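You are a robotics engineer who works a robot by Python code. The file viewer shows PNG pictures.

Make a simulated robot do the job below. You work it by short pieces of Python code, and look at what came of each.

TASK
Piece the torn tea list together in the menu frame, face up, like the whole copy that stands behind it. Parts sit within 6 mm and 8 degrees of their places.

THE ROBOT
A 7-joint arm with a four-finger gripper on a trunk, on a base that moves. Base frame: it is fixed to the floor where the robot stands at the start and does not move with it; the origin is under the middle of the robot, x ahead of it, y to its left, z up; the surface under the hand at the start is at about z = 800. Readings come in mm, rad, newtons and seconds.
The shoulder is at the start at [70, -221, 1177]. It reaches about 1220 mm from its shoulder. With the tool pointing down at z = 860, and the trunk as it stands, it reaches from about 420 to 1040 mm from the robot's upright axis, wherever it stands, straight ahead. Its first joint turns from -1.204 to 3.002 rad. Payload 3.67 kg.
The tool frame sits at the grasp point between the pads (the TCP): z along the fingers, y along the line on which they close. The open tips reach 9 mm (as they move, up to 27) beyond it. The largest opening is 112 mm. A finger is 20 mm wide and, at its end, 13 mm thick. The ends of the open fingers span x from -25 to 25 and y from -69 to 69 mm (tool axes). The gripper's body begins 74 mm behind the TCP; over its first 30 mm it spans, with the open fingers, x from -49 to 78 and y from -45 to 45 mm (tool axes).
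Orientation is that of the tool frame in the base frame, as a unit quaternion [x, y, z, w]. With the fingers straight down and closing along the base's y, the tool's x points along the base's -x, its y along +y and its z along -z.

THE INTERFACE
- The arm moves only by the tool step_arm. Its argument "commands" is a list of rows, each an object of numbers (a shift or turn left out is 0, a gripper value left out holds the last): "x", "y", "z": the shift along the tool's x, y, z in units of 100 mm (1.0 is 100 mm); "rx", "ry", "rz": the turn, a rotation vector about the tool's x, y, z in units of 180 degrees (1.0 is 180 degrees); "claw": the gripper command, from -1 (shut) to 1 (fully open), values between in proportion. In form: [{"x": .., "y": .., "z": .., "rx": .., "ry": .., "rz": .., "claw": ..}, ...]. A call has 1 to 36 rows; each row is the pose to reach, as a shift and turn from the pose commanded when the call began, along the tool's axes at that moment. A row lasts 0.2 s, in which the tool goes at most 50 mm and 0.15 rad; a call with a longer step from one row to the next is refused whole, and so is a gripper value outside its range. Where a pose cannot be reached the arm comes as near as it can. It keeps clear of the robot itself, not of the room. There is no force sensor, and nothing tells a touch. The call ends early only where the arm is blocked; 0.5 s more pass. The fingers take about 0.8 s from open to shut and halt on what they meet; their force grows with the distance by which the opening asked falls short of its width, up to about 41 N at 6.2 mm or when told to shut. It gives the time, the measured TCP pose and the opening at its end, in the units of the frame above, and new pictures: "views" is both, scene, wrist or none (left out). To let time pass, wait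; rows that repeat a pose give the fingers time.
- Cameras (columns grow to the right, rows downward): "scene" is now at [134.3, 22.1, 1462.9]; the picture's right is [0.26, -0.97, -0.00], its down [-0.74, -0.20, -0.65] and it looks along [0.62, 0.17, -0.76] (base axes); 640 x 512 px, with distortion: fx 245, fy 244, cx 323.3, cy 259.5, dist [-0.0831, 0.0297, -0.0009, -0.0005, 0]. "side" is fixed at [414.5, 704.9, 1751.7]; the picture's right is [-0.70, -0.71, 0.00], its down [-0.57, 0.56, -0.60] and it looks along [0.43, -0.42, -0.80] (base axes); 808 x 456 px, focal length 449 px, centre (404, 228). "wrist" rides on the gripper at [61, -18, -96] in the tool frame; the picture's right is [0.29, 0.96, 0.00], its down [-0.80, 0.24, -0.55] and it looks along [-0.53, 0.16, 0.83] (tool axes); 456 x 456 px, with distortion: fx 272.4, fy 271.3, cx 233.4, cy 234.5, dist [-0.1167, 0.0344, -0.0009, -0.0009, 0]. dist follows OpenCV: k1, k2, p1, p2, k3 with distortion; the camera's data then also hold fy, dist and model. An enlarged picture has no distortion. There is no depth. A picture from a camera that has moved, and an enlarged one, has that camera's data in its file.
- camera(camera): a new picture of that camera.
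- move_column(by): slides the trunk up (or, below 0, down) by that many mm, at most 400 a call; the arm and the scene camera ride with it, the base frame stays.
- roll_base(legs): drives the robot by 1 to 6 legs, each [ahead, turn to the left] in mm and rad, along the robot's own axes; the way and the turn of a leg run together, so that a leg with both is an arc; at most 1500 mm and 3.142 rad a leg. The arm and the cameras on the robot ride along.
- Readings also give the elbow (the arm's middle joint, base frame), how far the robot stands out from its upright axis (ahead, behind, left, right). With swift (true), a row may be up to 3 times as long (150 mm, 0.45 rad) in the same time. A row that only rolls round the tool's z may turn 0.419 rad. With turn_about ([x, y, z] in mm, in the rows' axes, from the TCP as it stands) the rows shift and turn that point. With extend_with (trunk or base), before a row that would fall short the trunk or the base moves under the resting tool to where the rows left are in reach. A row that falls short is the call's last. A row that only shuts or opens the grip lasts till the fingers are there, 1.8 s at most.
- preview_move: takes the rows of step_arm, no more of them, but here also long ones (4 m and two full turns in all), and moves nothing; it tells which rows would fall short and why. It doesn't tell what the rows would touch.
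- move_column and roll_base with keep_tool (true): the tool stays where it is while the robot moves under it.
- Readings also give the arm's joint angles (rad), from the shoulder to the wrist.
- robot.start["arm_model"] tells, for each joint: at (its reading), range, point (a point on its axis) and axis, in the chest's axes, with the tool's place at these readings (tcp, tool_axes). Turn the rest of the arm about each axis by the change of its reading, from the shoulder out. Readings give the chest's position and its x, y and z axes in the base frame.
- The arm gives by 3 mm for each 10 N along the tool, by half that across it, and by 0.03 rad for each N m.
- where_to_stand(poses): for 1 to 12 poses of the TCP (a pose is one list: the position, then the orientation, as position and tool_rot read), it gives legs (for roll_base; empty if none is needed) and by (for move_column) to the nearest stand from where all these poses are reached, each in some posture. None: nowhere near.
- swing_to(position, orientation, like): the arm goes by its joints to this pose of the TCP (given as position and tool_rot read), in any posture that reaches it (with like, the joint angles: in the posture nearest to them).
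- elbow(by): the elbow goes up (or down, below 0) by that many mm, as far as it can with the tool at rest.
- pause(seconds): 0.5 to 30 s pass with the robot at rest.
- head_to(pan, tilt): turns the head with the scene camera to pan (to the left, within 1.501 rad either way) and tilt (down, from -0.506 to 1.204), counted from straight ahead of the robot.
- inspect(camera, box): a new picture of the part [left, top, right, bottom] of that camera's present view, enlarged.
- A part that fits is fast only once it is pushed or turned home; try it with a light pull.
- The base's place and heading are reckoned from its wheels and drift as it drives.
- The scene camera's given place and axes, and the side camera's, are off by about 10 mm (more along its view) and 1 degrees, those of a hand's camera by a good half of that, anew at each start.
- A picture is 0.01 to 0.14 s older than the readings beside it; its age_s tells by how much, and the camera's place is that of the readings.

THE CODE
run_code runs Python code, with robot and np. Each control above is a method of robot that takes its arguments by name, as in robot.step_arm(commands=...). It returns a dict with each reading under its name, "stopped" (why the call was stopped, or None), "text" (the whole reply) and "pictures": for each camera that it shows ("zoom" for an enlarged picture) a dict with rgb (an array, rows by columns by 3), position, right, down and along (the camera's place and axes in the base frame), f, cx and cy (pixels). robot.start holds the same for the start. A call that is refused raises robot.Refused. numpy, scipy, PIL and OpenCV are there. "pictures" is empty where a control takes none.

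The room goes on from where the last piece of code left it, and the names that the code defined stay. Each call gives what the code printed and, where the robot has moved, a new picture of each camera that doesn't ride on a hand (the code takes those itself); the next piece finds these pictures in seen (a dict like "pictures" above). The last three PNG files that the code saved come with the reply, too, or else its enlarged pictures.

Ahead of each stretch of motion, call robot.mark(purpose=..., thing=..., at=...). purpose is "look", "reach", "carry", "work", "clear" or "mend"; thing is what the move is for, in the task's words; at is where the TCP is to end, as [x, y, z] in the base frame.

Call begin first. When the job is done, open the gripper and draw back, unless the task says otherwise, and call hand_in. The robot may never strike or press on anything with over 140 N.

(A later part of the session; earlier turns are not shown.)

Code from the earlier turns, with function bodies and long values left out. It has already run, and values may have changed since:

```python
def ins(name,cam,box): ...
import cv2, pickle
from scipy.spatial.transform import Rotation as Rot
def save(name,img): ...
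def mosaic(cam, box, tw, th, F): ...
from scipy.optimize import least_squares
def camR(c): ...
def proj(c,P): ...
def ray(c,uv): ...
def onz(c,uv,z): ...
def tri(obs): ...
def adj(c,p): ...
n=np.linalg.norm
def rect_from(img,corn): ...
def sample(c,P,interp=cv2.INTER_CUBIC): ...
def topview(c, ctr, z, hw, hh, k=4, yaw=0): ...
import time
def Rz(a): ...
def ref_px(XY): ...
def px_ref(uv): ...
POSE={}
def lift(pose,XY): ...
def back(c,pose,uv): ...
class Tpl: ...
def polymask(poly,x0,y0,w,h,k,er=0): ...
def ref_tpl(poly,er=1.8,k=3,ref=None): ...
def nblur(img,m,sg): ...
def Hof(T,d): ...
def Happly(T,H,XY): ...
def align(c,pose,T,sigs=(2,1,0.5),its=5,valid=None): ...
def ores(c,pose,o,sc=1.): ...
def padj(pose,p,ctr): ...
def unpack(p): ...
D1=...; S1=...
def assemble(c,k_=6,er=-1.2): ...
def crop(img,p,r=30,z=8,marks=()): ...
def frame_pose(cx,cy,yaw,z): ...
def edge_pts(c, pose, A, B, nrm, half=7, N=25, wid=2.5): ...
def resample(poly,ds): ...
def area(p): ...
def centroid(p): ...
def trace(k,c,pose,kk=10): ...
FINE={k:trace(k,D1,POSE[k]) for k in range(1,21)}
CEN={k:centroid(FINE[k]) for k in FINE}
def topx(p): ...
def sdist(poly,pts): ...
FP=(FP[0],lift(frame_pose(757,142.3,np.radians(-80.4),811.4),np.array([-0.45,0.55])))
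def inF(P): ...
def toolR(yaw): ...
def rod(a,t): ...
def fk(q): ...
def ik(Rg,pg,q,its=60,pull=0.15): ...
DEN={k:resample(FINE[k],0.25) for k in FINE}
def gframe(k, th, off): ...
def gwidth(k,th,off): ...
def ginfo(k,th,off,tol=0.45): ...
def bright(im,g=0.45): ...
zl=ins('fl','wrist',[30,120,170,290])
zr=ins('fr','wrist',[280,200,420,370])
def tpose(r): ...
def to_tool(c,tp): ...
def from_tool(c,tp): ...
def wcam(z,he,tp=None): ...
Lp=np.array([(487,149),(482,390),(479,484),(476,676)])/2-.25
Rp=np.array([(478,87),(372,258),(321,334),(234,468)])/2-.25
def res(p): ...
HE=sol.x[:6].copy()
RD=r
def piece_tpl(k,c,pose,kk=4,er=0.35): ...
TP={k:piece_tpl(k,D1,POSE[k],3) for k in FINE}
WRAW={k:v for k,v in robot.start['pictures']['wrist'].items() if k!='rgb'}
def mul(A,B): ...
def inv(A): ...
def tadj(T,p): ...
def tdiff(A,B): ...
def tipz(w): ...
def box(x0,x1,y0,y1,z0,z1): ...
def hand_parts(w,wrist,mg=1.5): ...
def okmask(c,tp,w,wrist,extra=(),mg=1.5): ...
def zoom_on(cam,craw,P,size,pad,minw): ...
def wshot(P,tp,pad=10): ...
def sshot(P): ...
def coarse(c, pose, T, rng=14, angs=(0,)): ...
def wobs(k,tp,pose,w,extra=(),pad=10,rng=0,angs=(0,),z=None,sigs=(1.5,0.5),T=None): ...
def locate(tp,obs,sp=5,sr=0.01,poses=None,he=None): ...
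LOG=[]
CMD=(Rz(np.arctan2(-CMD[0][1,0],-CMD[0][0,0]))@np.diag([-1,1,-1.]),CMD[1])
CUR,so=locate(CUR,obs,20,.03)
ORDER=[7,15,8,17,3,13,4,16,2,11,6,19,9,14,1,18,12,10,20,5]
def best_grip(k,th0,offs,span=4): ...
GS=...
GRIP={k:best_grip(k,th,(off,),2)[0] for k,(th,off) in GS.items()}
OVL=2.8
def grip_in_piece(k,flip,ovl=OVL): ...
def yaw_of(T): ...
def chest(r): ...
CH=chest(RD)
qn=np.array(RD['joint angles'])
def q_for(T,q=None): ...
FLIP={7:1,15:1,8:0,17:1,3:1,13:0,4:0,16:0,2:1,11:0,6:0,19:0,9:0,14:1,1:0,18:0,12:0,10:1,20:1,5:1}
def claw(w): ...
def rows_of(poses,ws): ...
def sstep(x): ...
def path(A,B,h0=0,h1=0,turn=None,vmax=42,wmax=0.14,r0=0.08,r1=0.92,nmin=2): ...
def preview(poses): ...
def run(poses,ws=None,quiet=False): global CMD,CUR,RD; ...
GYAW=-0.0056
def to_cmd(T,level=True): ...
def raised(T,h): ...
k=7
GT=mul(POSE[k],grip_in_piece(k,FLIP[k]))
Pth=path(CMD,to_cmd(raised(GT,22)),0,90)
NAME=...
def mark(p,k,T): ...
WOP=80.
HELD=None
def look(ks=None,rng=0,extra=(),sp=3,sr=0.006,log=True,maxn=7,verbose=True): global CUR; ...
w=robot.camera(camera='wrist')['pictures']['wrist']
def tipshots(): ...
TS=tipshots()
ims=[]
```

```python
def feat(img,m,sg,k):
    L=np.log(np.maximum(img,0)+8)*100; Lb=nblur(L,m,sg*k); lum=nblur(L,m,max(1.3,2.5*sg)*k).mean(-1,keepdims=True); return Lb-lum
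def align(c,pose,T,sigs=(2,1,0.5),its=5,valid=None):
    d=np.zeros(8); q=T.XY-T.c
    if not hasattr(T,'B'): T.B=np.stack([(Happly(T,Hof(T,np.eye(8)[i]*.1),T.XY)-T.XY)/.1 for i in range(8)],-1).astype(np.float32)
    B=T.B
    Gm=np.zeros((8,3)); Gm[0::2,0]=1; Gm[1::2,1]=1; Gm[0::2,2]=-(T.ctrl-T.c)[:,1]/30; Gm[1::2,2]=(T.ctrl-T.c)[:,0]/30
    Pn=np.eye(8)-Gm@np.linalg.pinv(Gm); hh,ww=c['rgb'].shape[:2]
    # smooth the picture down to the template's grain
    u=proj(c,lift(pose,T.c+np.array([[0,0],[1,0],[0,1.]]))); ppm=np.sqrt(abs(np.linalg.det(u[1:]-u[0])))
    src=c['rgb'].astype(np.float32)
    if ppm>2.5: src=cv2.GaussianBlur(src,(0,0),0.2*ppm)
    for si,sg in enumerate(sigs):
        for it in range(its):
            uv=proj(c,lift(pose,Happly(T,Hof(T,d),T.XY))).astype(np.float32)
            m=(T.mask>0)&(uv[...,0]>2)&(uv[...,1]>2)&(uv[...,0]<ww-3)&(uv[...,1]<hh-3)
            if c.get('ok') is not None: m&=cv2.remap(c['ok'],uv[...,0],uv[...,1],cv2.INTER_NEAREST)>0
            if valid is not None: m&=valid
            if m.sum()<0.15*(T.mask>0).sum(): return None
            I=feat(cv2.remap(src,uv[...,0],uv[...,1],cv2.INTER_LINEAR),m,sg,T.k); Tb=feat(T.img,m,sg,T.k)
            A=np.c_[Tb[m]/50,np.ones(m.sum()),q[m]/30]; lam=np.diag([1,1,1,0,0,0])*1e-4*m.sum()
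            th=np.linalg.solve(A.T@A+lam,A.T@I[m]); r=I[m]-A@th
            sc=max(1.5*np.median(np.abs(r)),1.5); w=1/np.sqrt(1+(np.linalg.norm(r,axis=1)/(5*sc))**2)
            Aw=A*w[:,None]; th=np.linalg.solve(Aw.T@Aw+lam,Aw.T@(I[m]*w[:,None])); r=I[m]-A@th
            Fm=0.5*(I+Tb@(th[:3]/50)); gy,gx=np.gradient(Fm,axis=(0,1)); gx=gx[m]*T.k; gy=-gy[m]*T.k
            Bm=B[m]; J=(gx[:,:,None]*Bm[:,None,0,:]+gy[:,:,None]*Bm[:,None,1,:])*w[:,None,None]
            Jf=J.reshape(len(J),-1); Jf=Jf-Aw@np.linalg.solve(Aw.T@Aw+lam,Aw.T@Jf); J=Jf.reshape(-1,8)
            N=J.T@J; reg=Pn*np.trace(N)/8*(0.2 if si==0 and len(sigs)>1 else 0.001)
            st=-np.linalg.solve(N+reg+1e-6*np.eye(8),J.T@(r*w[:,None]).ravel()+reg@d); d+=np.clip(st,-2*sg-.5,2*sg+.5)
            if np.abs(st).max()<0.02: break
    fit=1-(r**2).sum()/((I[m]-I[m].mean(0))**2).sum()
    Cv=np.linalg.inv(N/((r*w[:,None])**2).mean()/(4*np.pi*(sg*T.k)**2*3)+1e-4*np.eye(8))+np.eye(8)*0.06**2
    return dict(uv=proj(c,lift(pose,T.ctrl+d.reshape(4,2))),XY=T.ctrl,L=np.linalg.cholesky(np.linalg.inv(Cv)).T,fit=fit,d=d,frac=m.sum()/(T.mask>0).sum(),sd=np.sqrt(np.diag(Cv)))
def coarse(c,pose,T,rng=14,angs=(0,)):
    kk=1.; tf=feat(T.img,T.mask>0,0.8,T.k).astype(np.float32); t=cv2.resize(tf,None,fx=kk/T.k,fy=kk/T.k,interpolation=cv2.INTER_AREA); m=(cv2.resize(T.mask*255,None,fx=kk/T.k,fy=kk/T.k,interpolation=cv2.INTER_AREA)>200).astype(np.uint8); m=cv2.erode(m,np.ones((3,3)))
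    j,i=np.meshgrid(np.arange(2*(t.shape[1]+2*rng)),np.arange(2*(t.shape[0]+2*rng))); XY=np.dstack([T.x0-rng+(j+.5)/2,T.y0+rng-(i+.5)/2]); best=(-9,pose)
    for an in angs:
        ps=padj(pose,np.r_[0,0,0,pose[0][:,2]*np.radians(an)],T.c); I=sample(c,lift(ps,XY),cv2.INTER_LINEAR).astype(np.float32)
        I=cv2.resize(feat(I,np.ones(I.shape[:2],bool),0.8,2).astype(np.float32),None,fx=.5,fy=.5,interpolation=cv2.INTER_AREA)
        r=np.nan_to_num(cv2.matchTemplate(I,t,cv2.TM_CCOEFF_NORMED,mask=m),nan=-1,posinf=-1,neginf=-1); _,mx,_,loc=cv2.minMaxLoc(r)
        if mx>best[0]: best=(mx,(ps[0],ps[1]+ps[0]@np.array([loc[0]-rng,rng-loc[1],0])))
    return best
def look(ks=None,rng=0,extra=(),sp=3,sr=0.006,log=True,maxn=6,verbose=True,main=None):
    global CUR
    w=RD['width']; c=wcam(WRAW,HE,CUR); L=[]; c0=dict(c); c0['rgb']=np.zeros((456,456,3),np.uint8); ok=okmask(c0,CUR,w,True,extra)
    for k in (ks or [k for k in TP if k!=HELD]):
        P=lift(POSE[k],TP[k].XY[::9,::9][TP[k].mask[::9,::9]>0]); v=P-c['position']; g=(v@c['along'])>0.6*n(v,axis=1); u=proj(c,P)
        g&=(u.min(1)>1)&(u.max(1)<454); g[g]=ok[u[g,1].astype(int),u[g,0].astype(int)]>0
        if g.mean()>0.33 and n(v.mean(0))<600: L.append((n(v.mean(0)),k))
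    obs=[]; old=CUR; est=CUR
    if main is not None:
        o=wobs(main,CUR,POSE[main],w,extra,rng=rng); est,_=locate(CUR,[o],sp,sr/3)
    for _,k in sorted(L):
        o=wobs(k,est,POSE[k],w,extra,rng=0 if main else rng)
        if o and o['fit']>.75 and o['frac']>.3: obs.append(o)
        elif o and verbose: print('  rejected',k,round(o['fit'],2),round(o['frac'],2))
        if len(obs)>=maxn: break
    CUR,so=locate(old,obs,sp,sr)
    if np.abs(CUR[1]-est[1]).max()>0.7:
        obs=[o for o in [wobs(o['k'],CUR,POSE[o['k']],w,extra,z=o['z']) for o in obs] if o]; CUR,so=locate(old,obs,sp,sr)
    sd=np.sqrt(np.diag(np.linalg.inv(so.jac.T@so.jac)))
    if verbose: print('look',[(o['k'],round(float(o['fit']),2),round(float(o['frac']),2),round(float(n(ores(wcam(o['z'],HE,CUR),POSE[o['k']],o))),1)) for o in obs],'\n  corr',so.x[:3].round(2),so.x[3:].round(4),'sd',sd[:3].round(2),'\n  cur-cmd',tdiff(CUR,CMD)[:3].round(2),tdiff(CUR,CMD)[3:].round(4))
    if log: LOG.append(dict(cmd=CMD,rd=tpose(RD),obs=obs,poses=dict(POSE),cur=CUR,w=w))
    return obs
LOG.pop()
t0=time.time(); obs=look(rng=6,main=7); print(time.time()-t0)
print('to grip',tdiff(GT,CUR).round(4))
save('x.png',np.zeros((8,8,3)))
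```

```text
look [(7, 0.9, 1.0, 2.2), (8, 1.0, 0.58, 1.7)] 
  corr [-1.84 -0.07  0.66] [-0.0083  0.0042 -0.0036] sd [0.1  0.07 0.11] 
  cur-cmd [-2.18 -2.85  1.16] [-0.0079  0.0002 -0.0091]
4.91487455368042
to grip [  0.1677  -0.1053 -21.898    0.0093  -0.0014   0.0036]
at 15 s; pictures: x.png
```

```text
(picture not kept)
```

```python
TIPOBS=[(zl,Lp,-1,111.9),(zr,Rp,1,111.9),(TS[0][0],np.array([(520,88),(476,433),(458,583),(424,853)])/2-.25,-1,80.2),(TS[1][0],np.array([(653,91),(478,423),(402,568),(262,835)])/2-.25,1,80.2)]
GB=(np.eye(3),np.array([-2.2,-2.8,1.1])); CTR=np.array([850,200,830.])
def Gof(p,T):  # base reading -> table frame
    R=Rot.from_rotvec(p[3:6]).as_matrix(); return (R@T[0],CTR+R@(T[1]-CTR)*(1+p[6])+p[:3])
def calib(L=None,sp=0.5,sr=0.002):
    L=L or LOG; m=len(L)
    def res(p):
        he=p[:6]; r=[he/[5,5,5,.007,.007,.007],p[6:13]/[10,10,10,.003,.003,.02,.003],[(p[13]-10)/.3,p[14]/1]]
        xs=np.array([15+p[13],15-p[13],-15+p[13],-15-p[13]])
        for z,uv,sg,w in TIPOBS:
            r.append((proj(wcam(z,he),np.c_[xs,np.full(4,sg*w/2),np.full(4,tipz(w)+p[14]*(112-w)/32)])-uv).ravel()/(z['f']/130*0.25))
        for i,l in enumerate(L):
            e=p[15+6*i:21+6*i]; t=tadj(Gof(p[6:13],l['cmd']),e); r.append(e/np.r_[np.ones(3)*sp,np.ones(3)*sr])
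            for o in l['obs']: r.append(ores(wcam(o['z'],he,t),l['poses'][o['k']],o)/1.5)
        return np.concatenate(r)
    x=np.r_[HE,GP,10,0,np.zeros(6*m)]
    so=least_squares(res,x,loss='soft_l1',f_scale=2,x_scale='jac',max_nfev=15); sd=np.sqrt(np.diag(np.linalg.inv(so.jac.T@so.jac)))
    print('HE',so.x[:6].round(4),sd[:6].round(4),'\nG',so.x[6:13].round(4),sd[6:13].round(4),'\ntip',so.x[13:15].round(2),sd[13:15].round(2),'cost',round(so.cost),len(so.fun))
    print(np.c_[so.x[15:].reshape(-1,6)[:,:3].round(2),so.x[15:].reshape(-1,6)[:,3:].round(4)]); return so.x
GP=np.array([-2.2,-2.8,1.1,0,0,-.006,0])
x=calib()
```

```text
HE [ 5.2329  4.4662  1.5651 -0.0051 -0.0047  0.0043] [0.2213 0.313  0.2105 0.0018 0.0018 0.0016] 
G [-3.765  -3.3343  1.3721 -0.0009  0.0008 -0.0065  0.0003] [0.6466 0.5003 0.5895 0.0015 0.0013 0.0021 0.0013] 
tip [10.07 -0.04] [0.07 0.22] cost 30 147
[[ 0.01   -0.04    0.      0.0004  0.0002  0.0017]
 [-0.02    0.03    0.     -0.0012  0.0001 -0.0017]]
at 15 s; pictures: none, as the robot has not moved
```

```python
HE=x[:6].copy(); GP=x[6:13].copy(); GYAW=GP[5]; CUR=Gof(GP,CMD)
obs=look(main=7,log=False,sr=0.003)
print('to grip',tdiff(GT,CUR).round(4))
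run(path(CMD,to_cmd(GT),vmax=25))
obs=look(main=7,sr=0.003); print('to grip',tdiff(GT,CUR).round(4))
def up2(im,g=0.6,f=2): return cv2.resize(bright(im,g),None,fx=f,fy=f,interpolation=cv2.INTER_CUBIC)
def show_tips(name='tips.png',extra=None):
    ims=[]
    for z,P in tipshots():
        im=up2(z['rgb'],.5)
        for u in proj(wcam(z,HE),P): cv2.drawMarker(im,(int(round(2*u[0]+.5)),int(round(2*u[1]+.5))),(255,0,0),cv2.MARKER_CROSS,11,1)
        if extra is not None:
            for u in proj(wcam(z,HE),extra): cv2.circle(im,(int(round(2*u[0]+.5)),int(round(2*u[1]+.5))),1,(0,255,255),-1)
        ims.append(im)
    save(name,np.hstack(ims))
Hh=mul(inv(CUR),POSE[7]); ol=lift(Hh,resample(FINE[7],1.5))
show_tips(extra=np.vstack([ol,ol-4*Hh[0][:,2]]))
z=sshot(lift(POSE[7],FINE[7])); save('s.png',up2(z['rgb']))
```

```text
look [(7, 0.9, 1.0, 2.2), (8, 1.0, 0.58, 1.7)] 
  corr [ 0.    0.04 -0.04] [-0.0018  0.0003 -0.0019] sd [0.09 0.07 0.1 ] 
  cur-cmd [-2.16 -2.98  1.14] [-0.0027  0.0011 -0.0084]
to grip [  0.1427   0.0322 -21.8834   0.0042  -0.0023   0.0028]
rows 3 t 16.4 stopped None w 80.2 read-cmd [0.6 1.6 0.1] [ 0.      0.     -0.0057] q [1.984, -0.054, -0.126, 1.92, 1.093, -0.154, 0.501] chest z 1349.7
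look [(7, 0.94, 1.0, 0.5)] 
  corr [ 0.44  0.89 -0.1 ] [-0.0005 -0.0009 -0.0014] sd [0.07 0.07 0.14] 
  cur-cmd [-1.74 -2.15  1.05] [-0.0033  0.0002 -0.0098]
to grip [-0.4172 -0.8345  0.0978  0.0047 -0.0015  0.0014]
at 16 s; pictures: scene, side, tips.png, s.png
```

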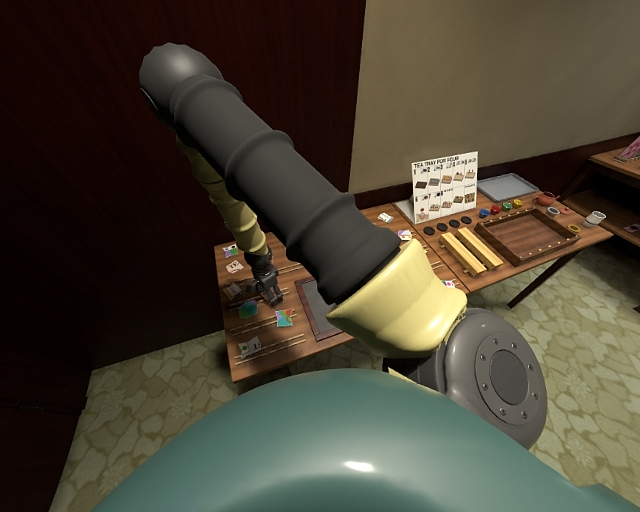

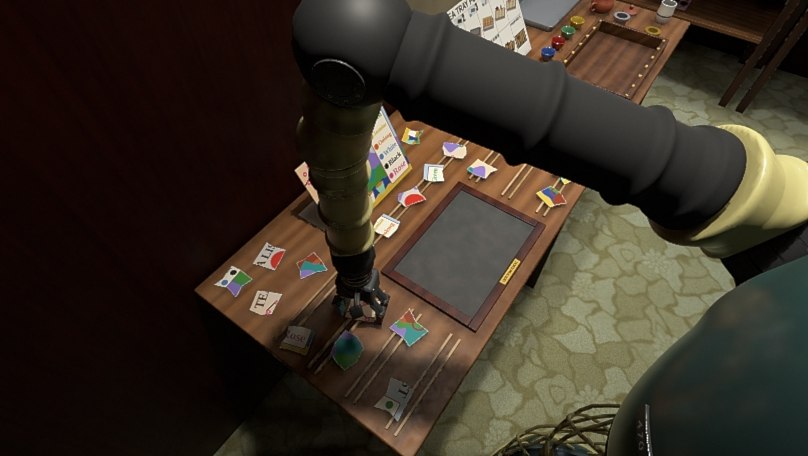

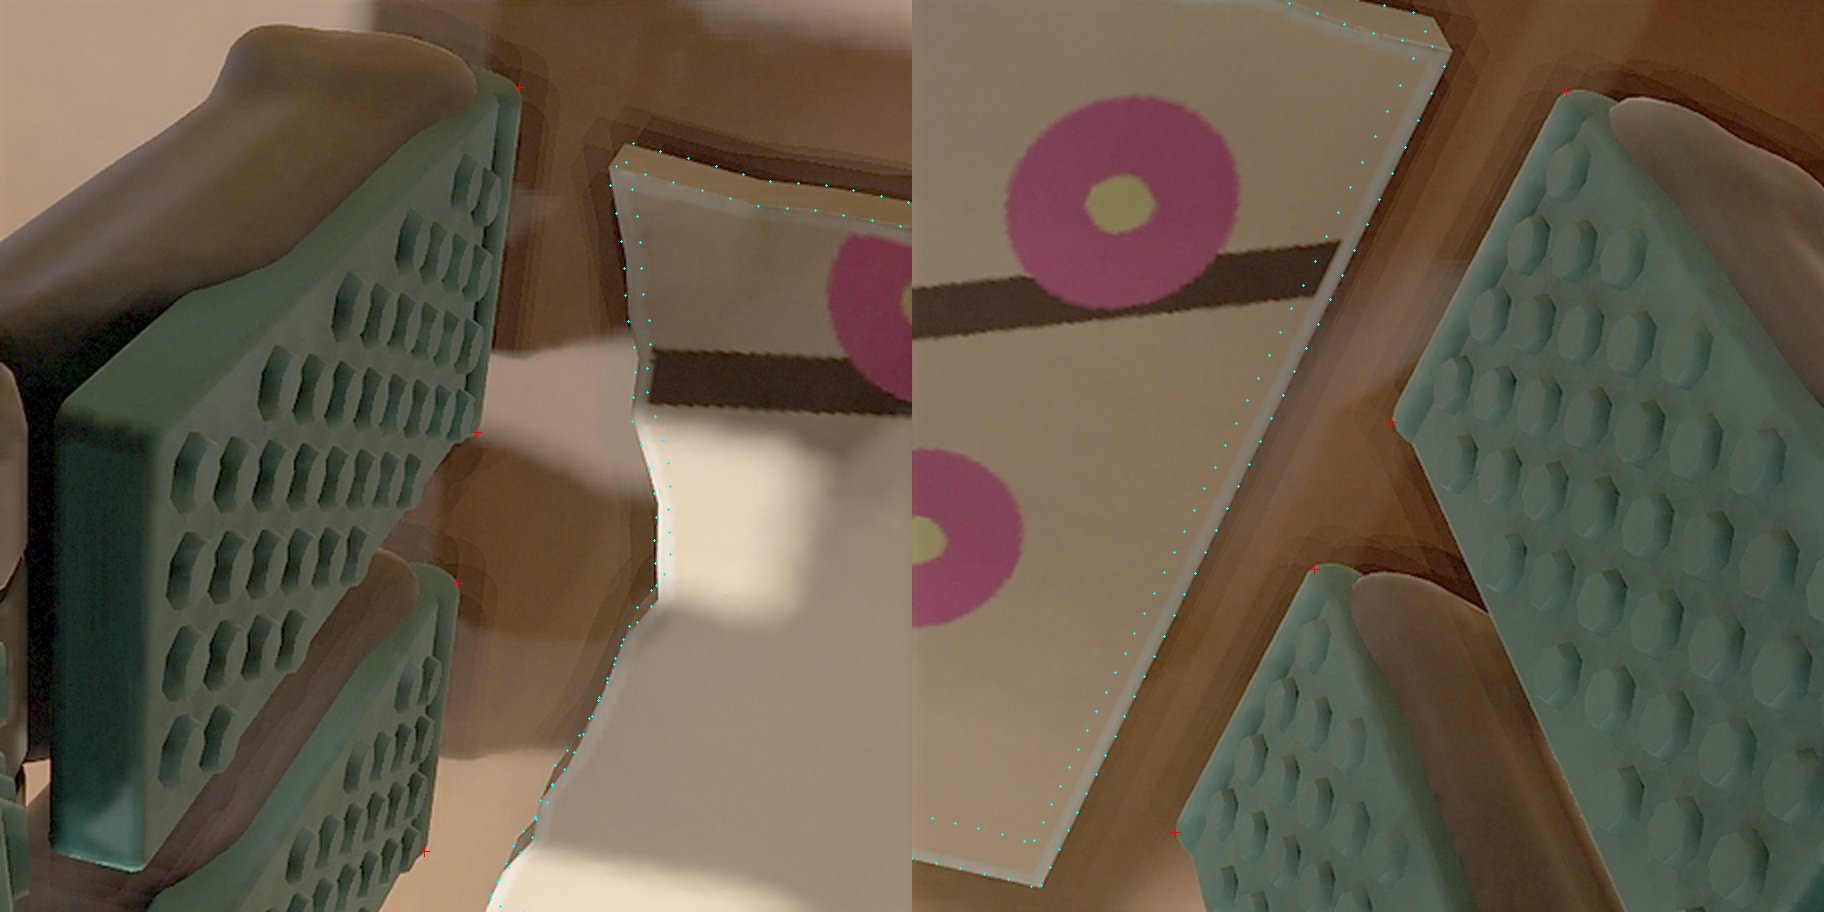

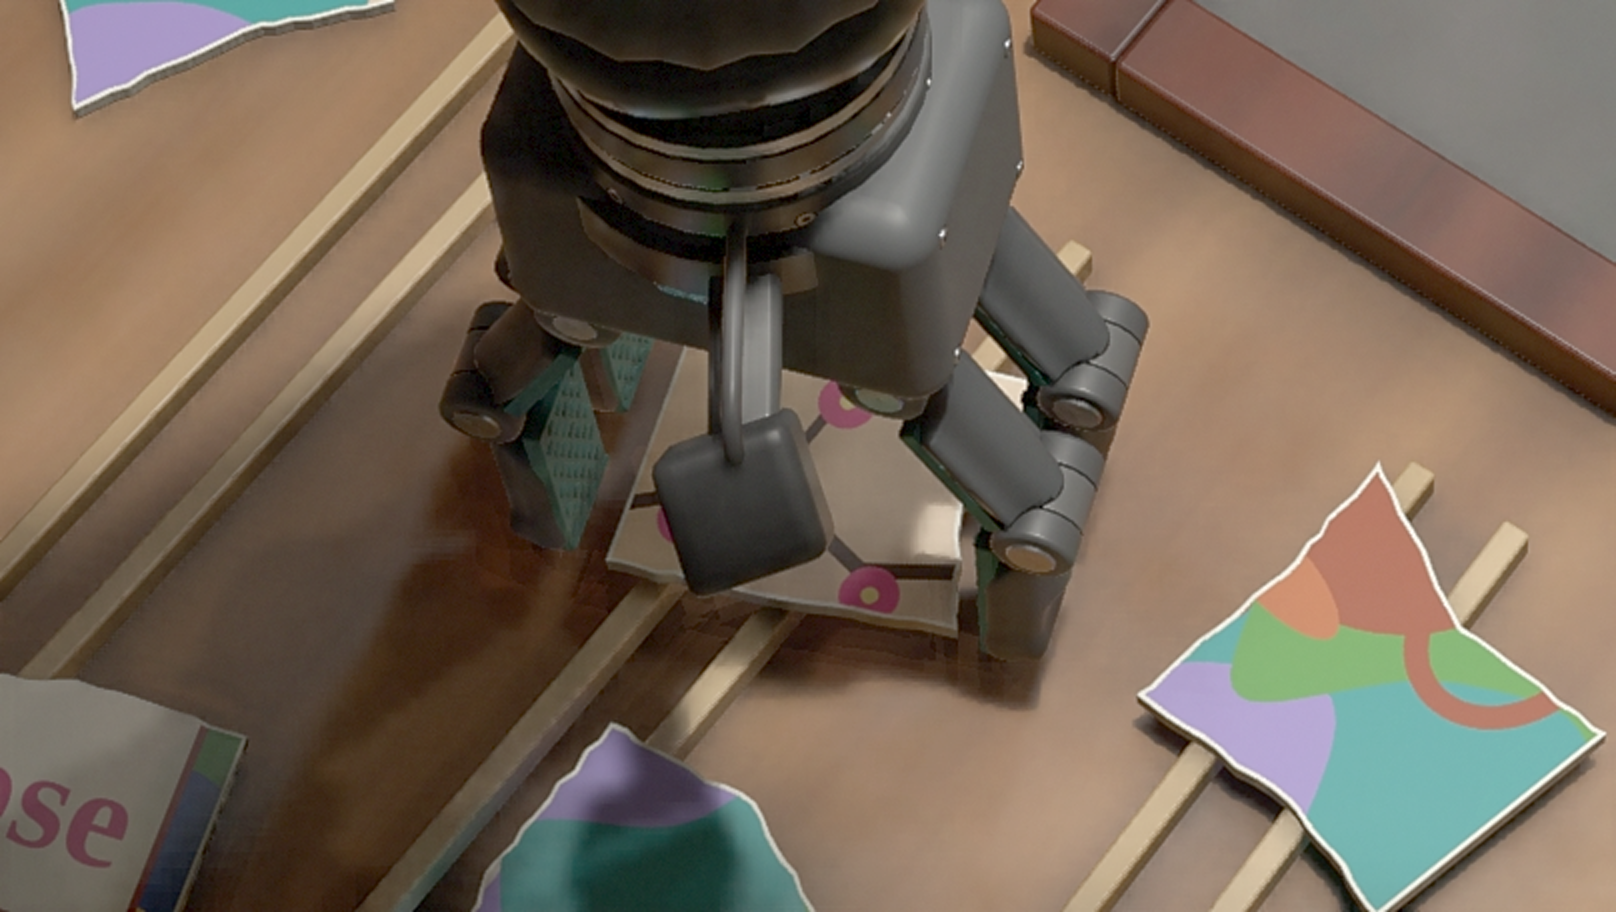

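```python
def held(k,guess,rng=0,angs=(0,),verbose=True):
    I=(np.eye(3),np.zeros(3)); H=guess; z=None
    for it in range(2):
        o=wobs(k,I,H,RD['width'],rng=rng if it==0 else 0,angs=angs,z=z); z=o['z']; c=wcam(z,HE); H0=H
        so=least_squares(lambda p:np.r_[ores(c,padj(H0,p,CEN[k]),o),p[3:5]/0.03],np.zeros(6),x_scale=[1,1,1,.02,.02,.02]); H=padj(H0,so.x,CEN[k])
    w=RD['width']; zt=tipz(w); p=lift(H,DEN[k]); m=(np.abs(p[:,0])<=25)&(np.abs(p[:,0])>=5); p=p[m]
    lo,hi=p[p[:,1].argmin()],p[p[:,1].argmax()]
    if verbose: print(f'held {k} fit {o["fit"]:.2f} frac {o["frac"]:.2f} res {n(so.fun):.1f} centre',lift(H,CEN[k]).round(2),'normal',H[0][:2,2].round(4),'edges y',lo[1].round(2),hi[1].round(2),'w/2',w/2,'overlap',(zt-lo[2]).round(2),(zt-hi[2]).round(2),'turn',np.degrees(tdiff(H,guess)[5]).round(2))
    return H
k=7; print(GRIP[k]['w'])
run([CMD],GRIP[k]['w']-2.5)
HH=held(k,Hh,rng=3)
ol=lift(HH,resample(FINE[7],1.5)); show_tips(extra=np.vstack([ol,ol-4*HH[0][:,2]]))
z=sshot(lift(POSE[7],FINE[7])); save('s.png',up2(z['rgb']))
```

```text
68.8810503229573
rows 1 t 16.9 stopped None w 68.5 read-cmd [ 1.6  0.4 -0.2] [-0.0017  0.001  -0.0012] q [1.986, -0.051, -0.126, 1.92, 1.093, -0.15, 0.497] chest z 1349.7
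held 7 fit 0.93 frac 0.95 res 0.2 centre [-2.45  1.55 19.93] normal [-0.0017 -0.0091] edges y -34.83 34.26 w/2 34.25 overlap 3.15 3.78 turn 0.21
at 17 s; pictures: scene, side, tips.png, s.png
```

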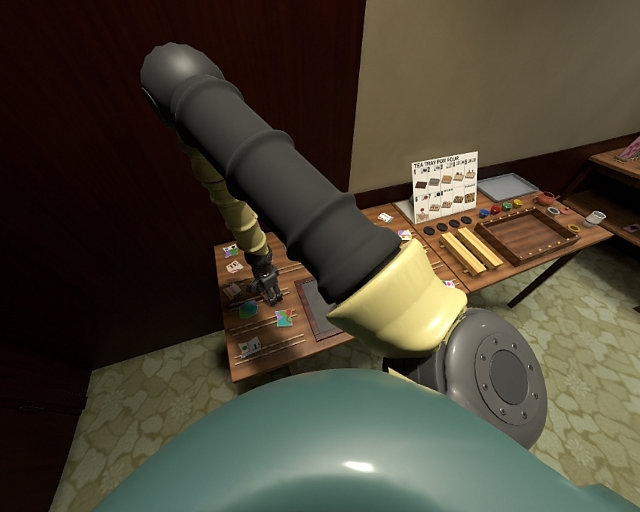

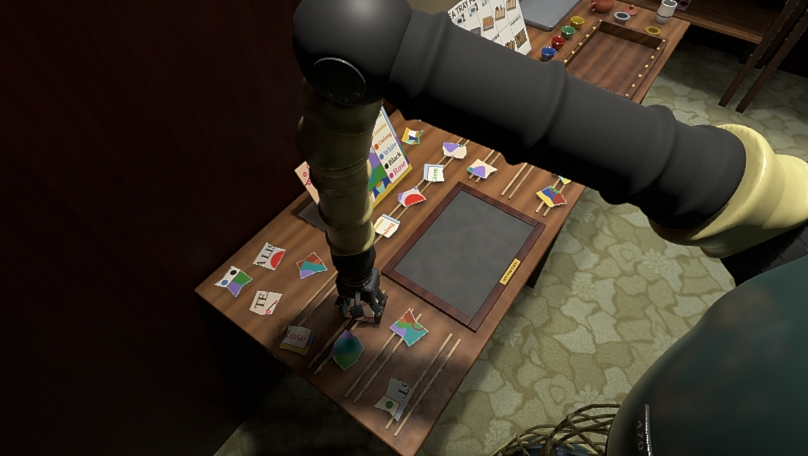

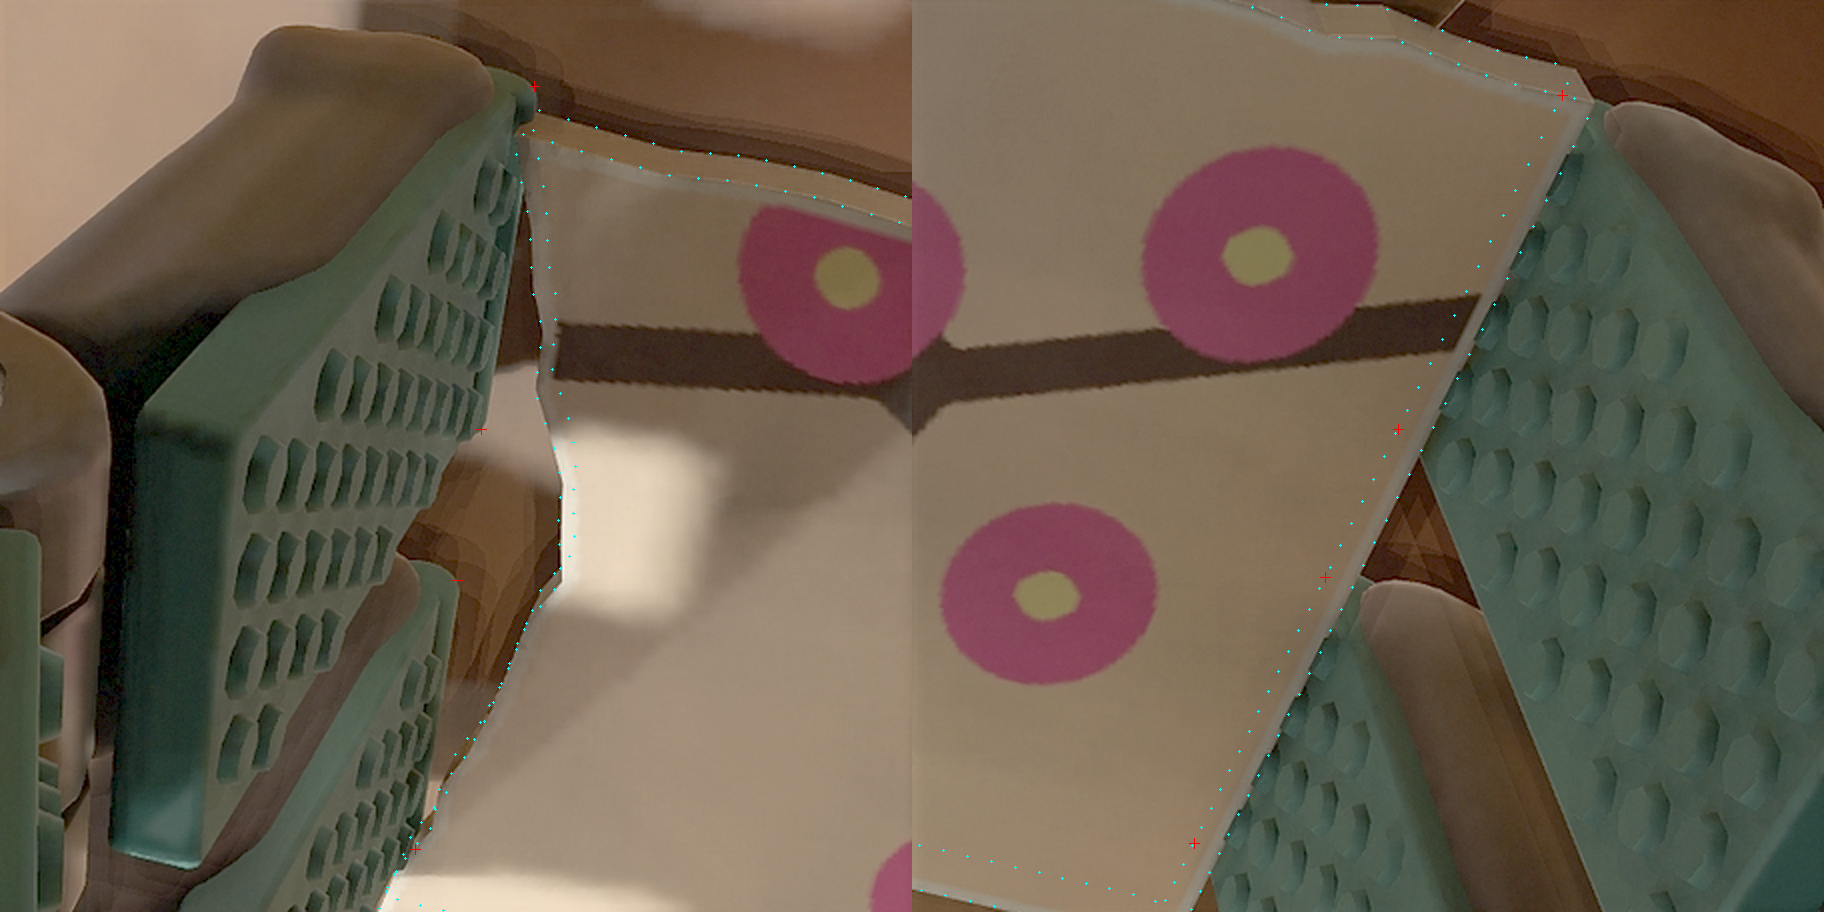

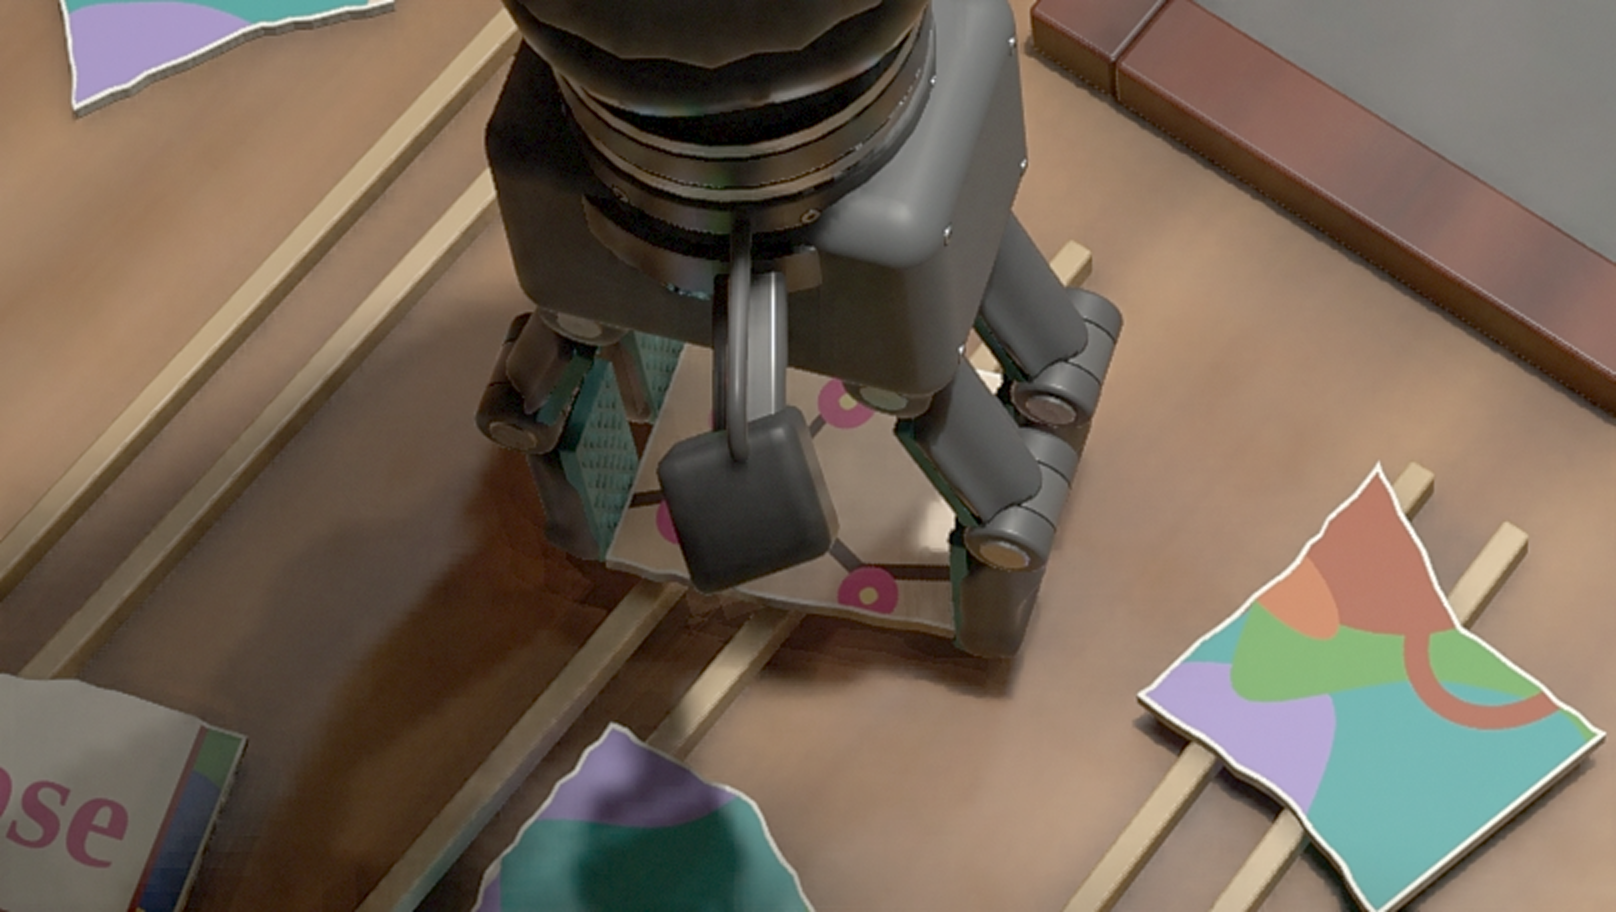

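```python
for nm,c in(('S',S1),('D',D1)):
    for sd,(A,B,nr) in dict(T=((-150,113),(150,113),(0,1)),B=((-150,-113),(-60,-113),(0,-1)),B2=((60,-113),(150,-113),(0,-1)),L=((-161,-100),(-161,100),(-1,0)),R=((161,-100),(161,100),(1,0))).items():
        e=edge_pts(c,FP,A,B,nr); ax=1 if sd[0] in'TB' else 0; print(nm,sd,np.median(e[:,ax]).round(2),e[:,ax].std().round(2),end=' | ')
    print()
ZT=811.4+4.0   # top of a piece in the frame
def sheet_pose(k,dx=0,dy=0,dth=0,dz=0):
    R=FP[0]@Rz(dth); c=lift(FP,CEN[k]+[dx,dy+0.3]); c[2]=ZT+dz; return (R,c-R@np.r_[CEN[k],0])
def tool_for(k,H,P,tipclear):
    """upright tool pose that holds piece k over pose P, with the tips that far above the pieces' top"""
    T=mul(P,inv(H)); R=toolR(yaw_of(T)); c=lift(P,CEN[k]); p=c-R@lift(H,CEN[k]); p[2]=ZT+tipclear+tipz(RD['width']); return (R,p)
HELD=7; k=7
TT=tool_for(k,HH,sheet_pose(k,1.2,-1.2),7)
Pth=path(CMD,to_cmd(TT),55,40,vmax=35); print(preview(Pth))
mark('carry',k,to_cmd(raised(TT,-7))); run(Pth)
HH=held(k,HH,rng=3)
def held_block(): 
    P=lift(mul(CUR,HH),cv2.convexHull(((FINE[HELD]-CEN[HELD])*1.06+CEN[HELD]).astype(np.float32))[:,0]); return [np.vstack([P,P-[0,0,5]])]
obs=look(rng=4,extra=held_block())
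w=robot.camera(camera='wrist')['pictures']['wrist']
save('w.png',up2(w['rgb'],.8))
```

```text
S T 112.3 0.06 | S B -109.6 0.06 | S B2 -109.3 0.06 | S L -160.4 0.04 | S R 160.4 0.06 | 
D T 112.4 0.05 | D B -112.3 0.0 | D B2 -112.2 0.04 | D L -159.0 0.05 | D R 160.6 0.07 | 
every row is in reach
rows 12 t 20.3 stopped None w 68.5 read-cmd [-0.4  0.4  0.1] [-0.0022  0.0018 -0.0075] q [2.061, 0.333, -0.169, 2.053, 0.335, 0.016, -0.318] chest z 1349.7
held 7 fit 0.93 frac 0.95 res 0.5 centre [-2.49  1.54 20.02] normal [-0.0039 -0.0109] edges y -34.82 34.28 w/2 34.25 overlap 2.94 3.69 turn -0.06
look [] 
  corr [0. 0. 0.] [0. 0. 0.] sd [3. 3. 3.] 
  cur-cmd [-3.35 -2.14  1.59] [-0.0033  0.0002 -0.0098]
at 20 s; pictures: scene, side, w.png
```

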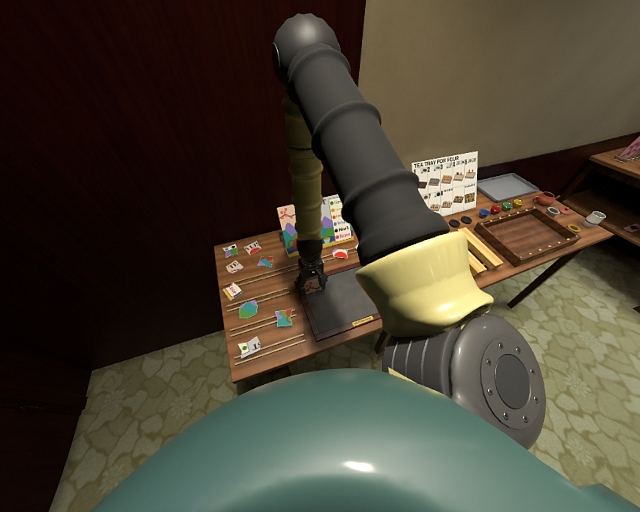

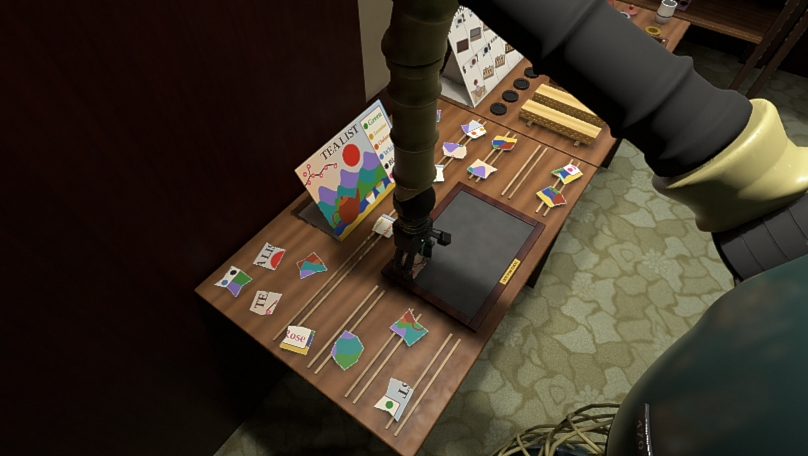

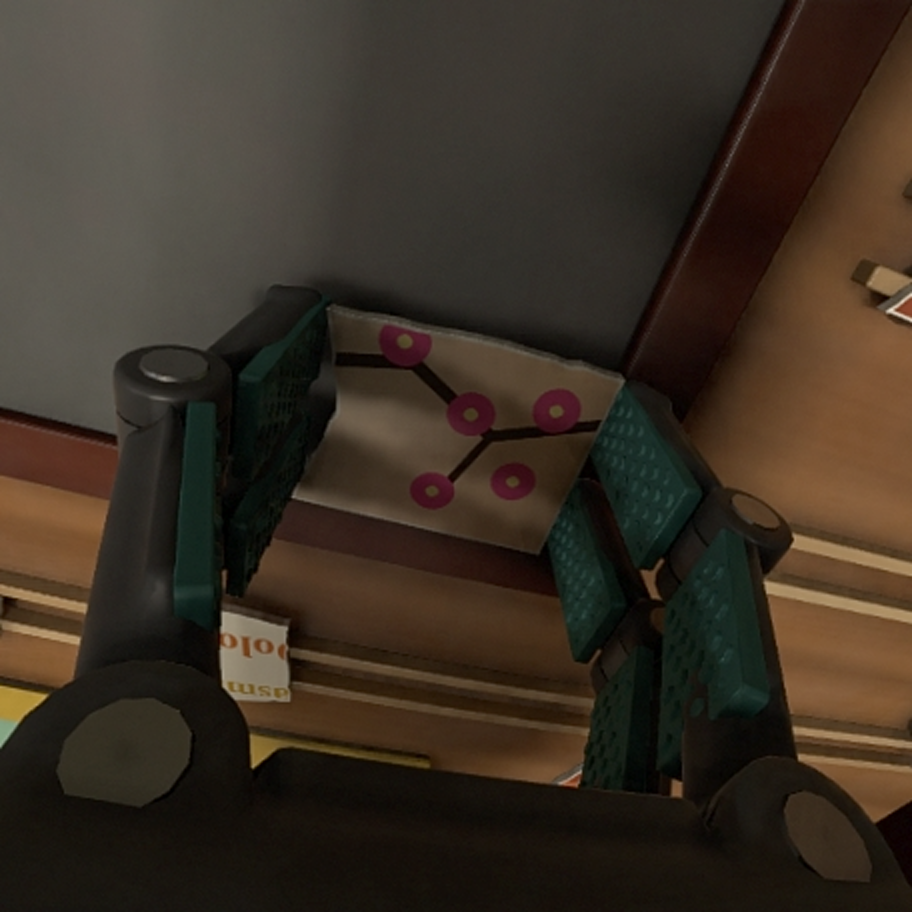

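```python
def fpt(X,Y,z): return np.r_[lift(FP,np.array([X,Y],float))[:2],z]
za=wshot(np.array([fpt(-155,0,811),fpt(-190,0,811),fpt(-155,30,811),fpt(-190,30,811)]),CUR,4)
zb=wshot(np.array([fpt(-45,105,811),fpt(-45,140,811),fpt(-20,105,811),fpt(-20,140,811)]),CUR,4)
save('rim.png',np.hstack([up2(za['rgb'],.45),up2(zb['rgb'],.45)]))
def profile(c,z,A,B,nrm,s0,s1):
    sv=np.arange(s0,s1,0.05); t=np.linspace(0,1,60)[None,:,None]; XY=np.array(A)+(np.array(B)-np.array(A))*t+sv[:,None,None]*np.array(nrm)
    return sv,sample(c,lift((FP[0],np.r_[FP[1][:2],z]),XY)).astype(float).mean(1)
rows=[]
for nm,c,A,B,nr,o0 in[('S L',S1,(0,-40),(0,40),(-1,0),155),('D L',D1,(0,-40),(0,40),(-1,0),155),('S R',S1,(0,-40),(0,40),(1,0),155),('D R',D1,(0,-40),(0,40),(1,0),155),('S T',S1,(-40,0),(40,0),(0,1),107),('D T',D1,(-40,0),(40,0),(0,1),107),('S B',S1,(60,0),(120,0),(0,-1),107),('D B',D1,(60,0),(120,0),(0,-1),107),('W L',wcam(za,HE,CUR),(0,10),(0,22),(-1,0),155),('W T',wcam(zb,HE,CUR),(-40,0),(-25,0),(0,1),107)]:
    sv,I=profile(c,811.4,A,B,nr,o0,o0+45); im=np.repeat(bright(I,.5)[None],70,0); im=cv2.resize(im,None,fx=2,fy=1)
    for t in range(45): cv2.line(im,(t*40,60 if t%5 else 45),(t*40,70),(255,255,255),1)
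    cv2.putText(im,nm+f' from {o0}',(3,20),0,.6,(255,255,0),1); rows.append(im)
    print(nm,inF(c['position']).round(1))
save('prof.png',np.vstack(rows))
```

```text
S L [  16.  -632.4  647.4]
D L [-610.8 -247.6  944.4]
S R [  16.  -632.4  647.4]
D R [-610.8 -247.6  944.4]
S T [  16.  -632.4  647.4]
D T [-610.8 -247.6  944.4]
S B [  16.  -632.4  647.4]
D B [-610.8 -247.6  944.4]
W L [-108.3   14.   129.7]
W T [-108.3   14.   129.7]
at 20 s; pictures: rim.png, prof.png
```

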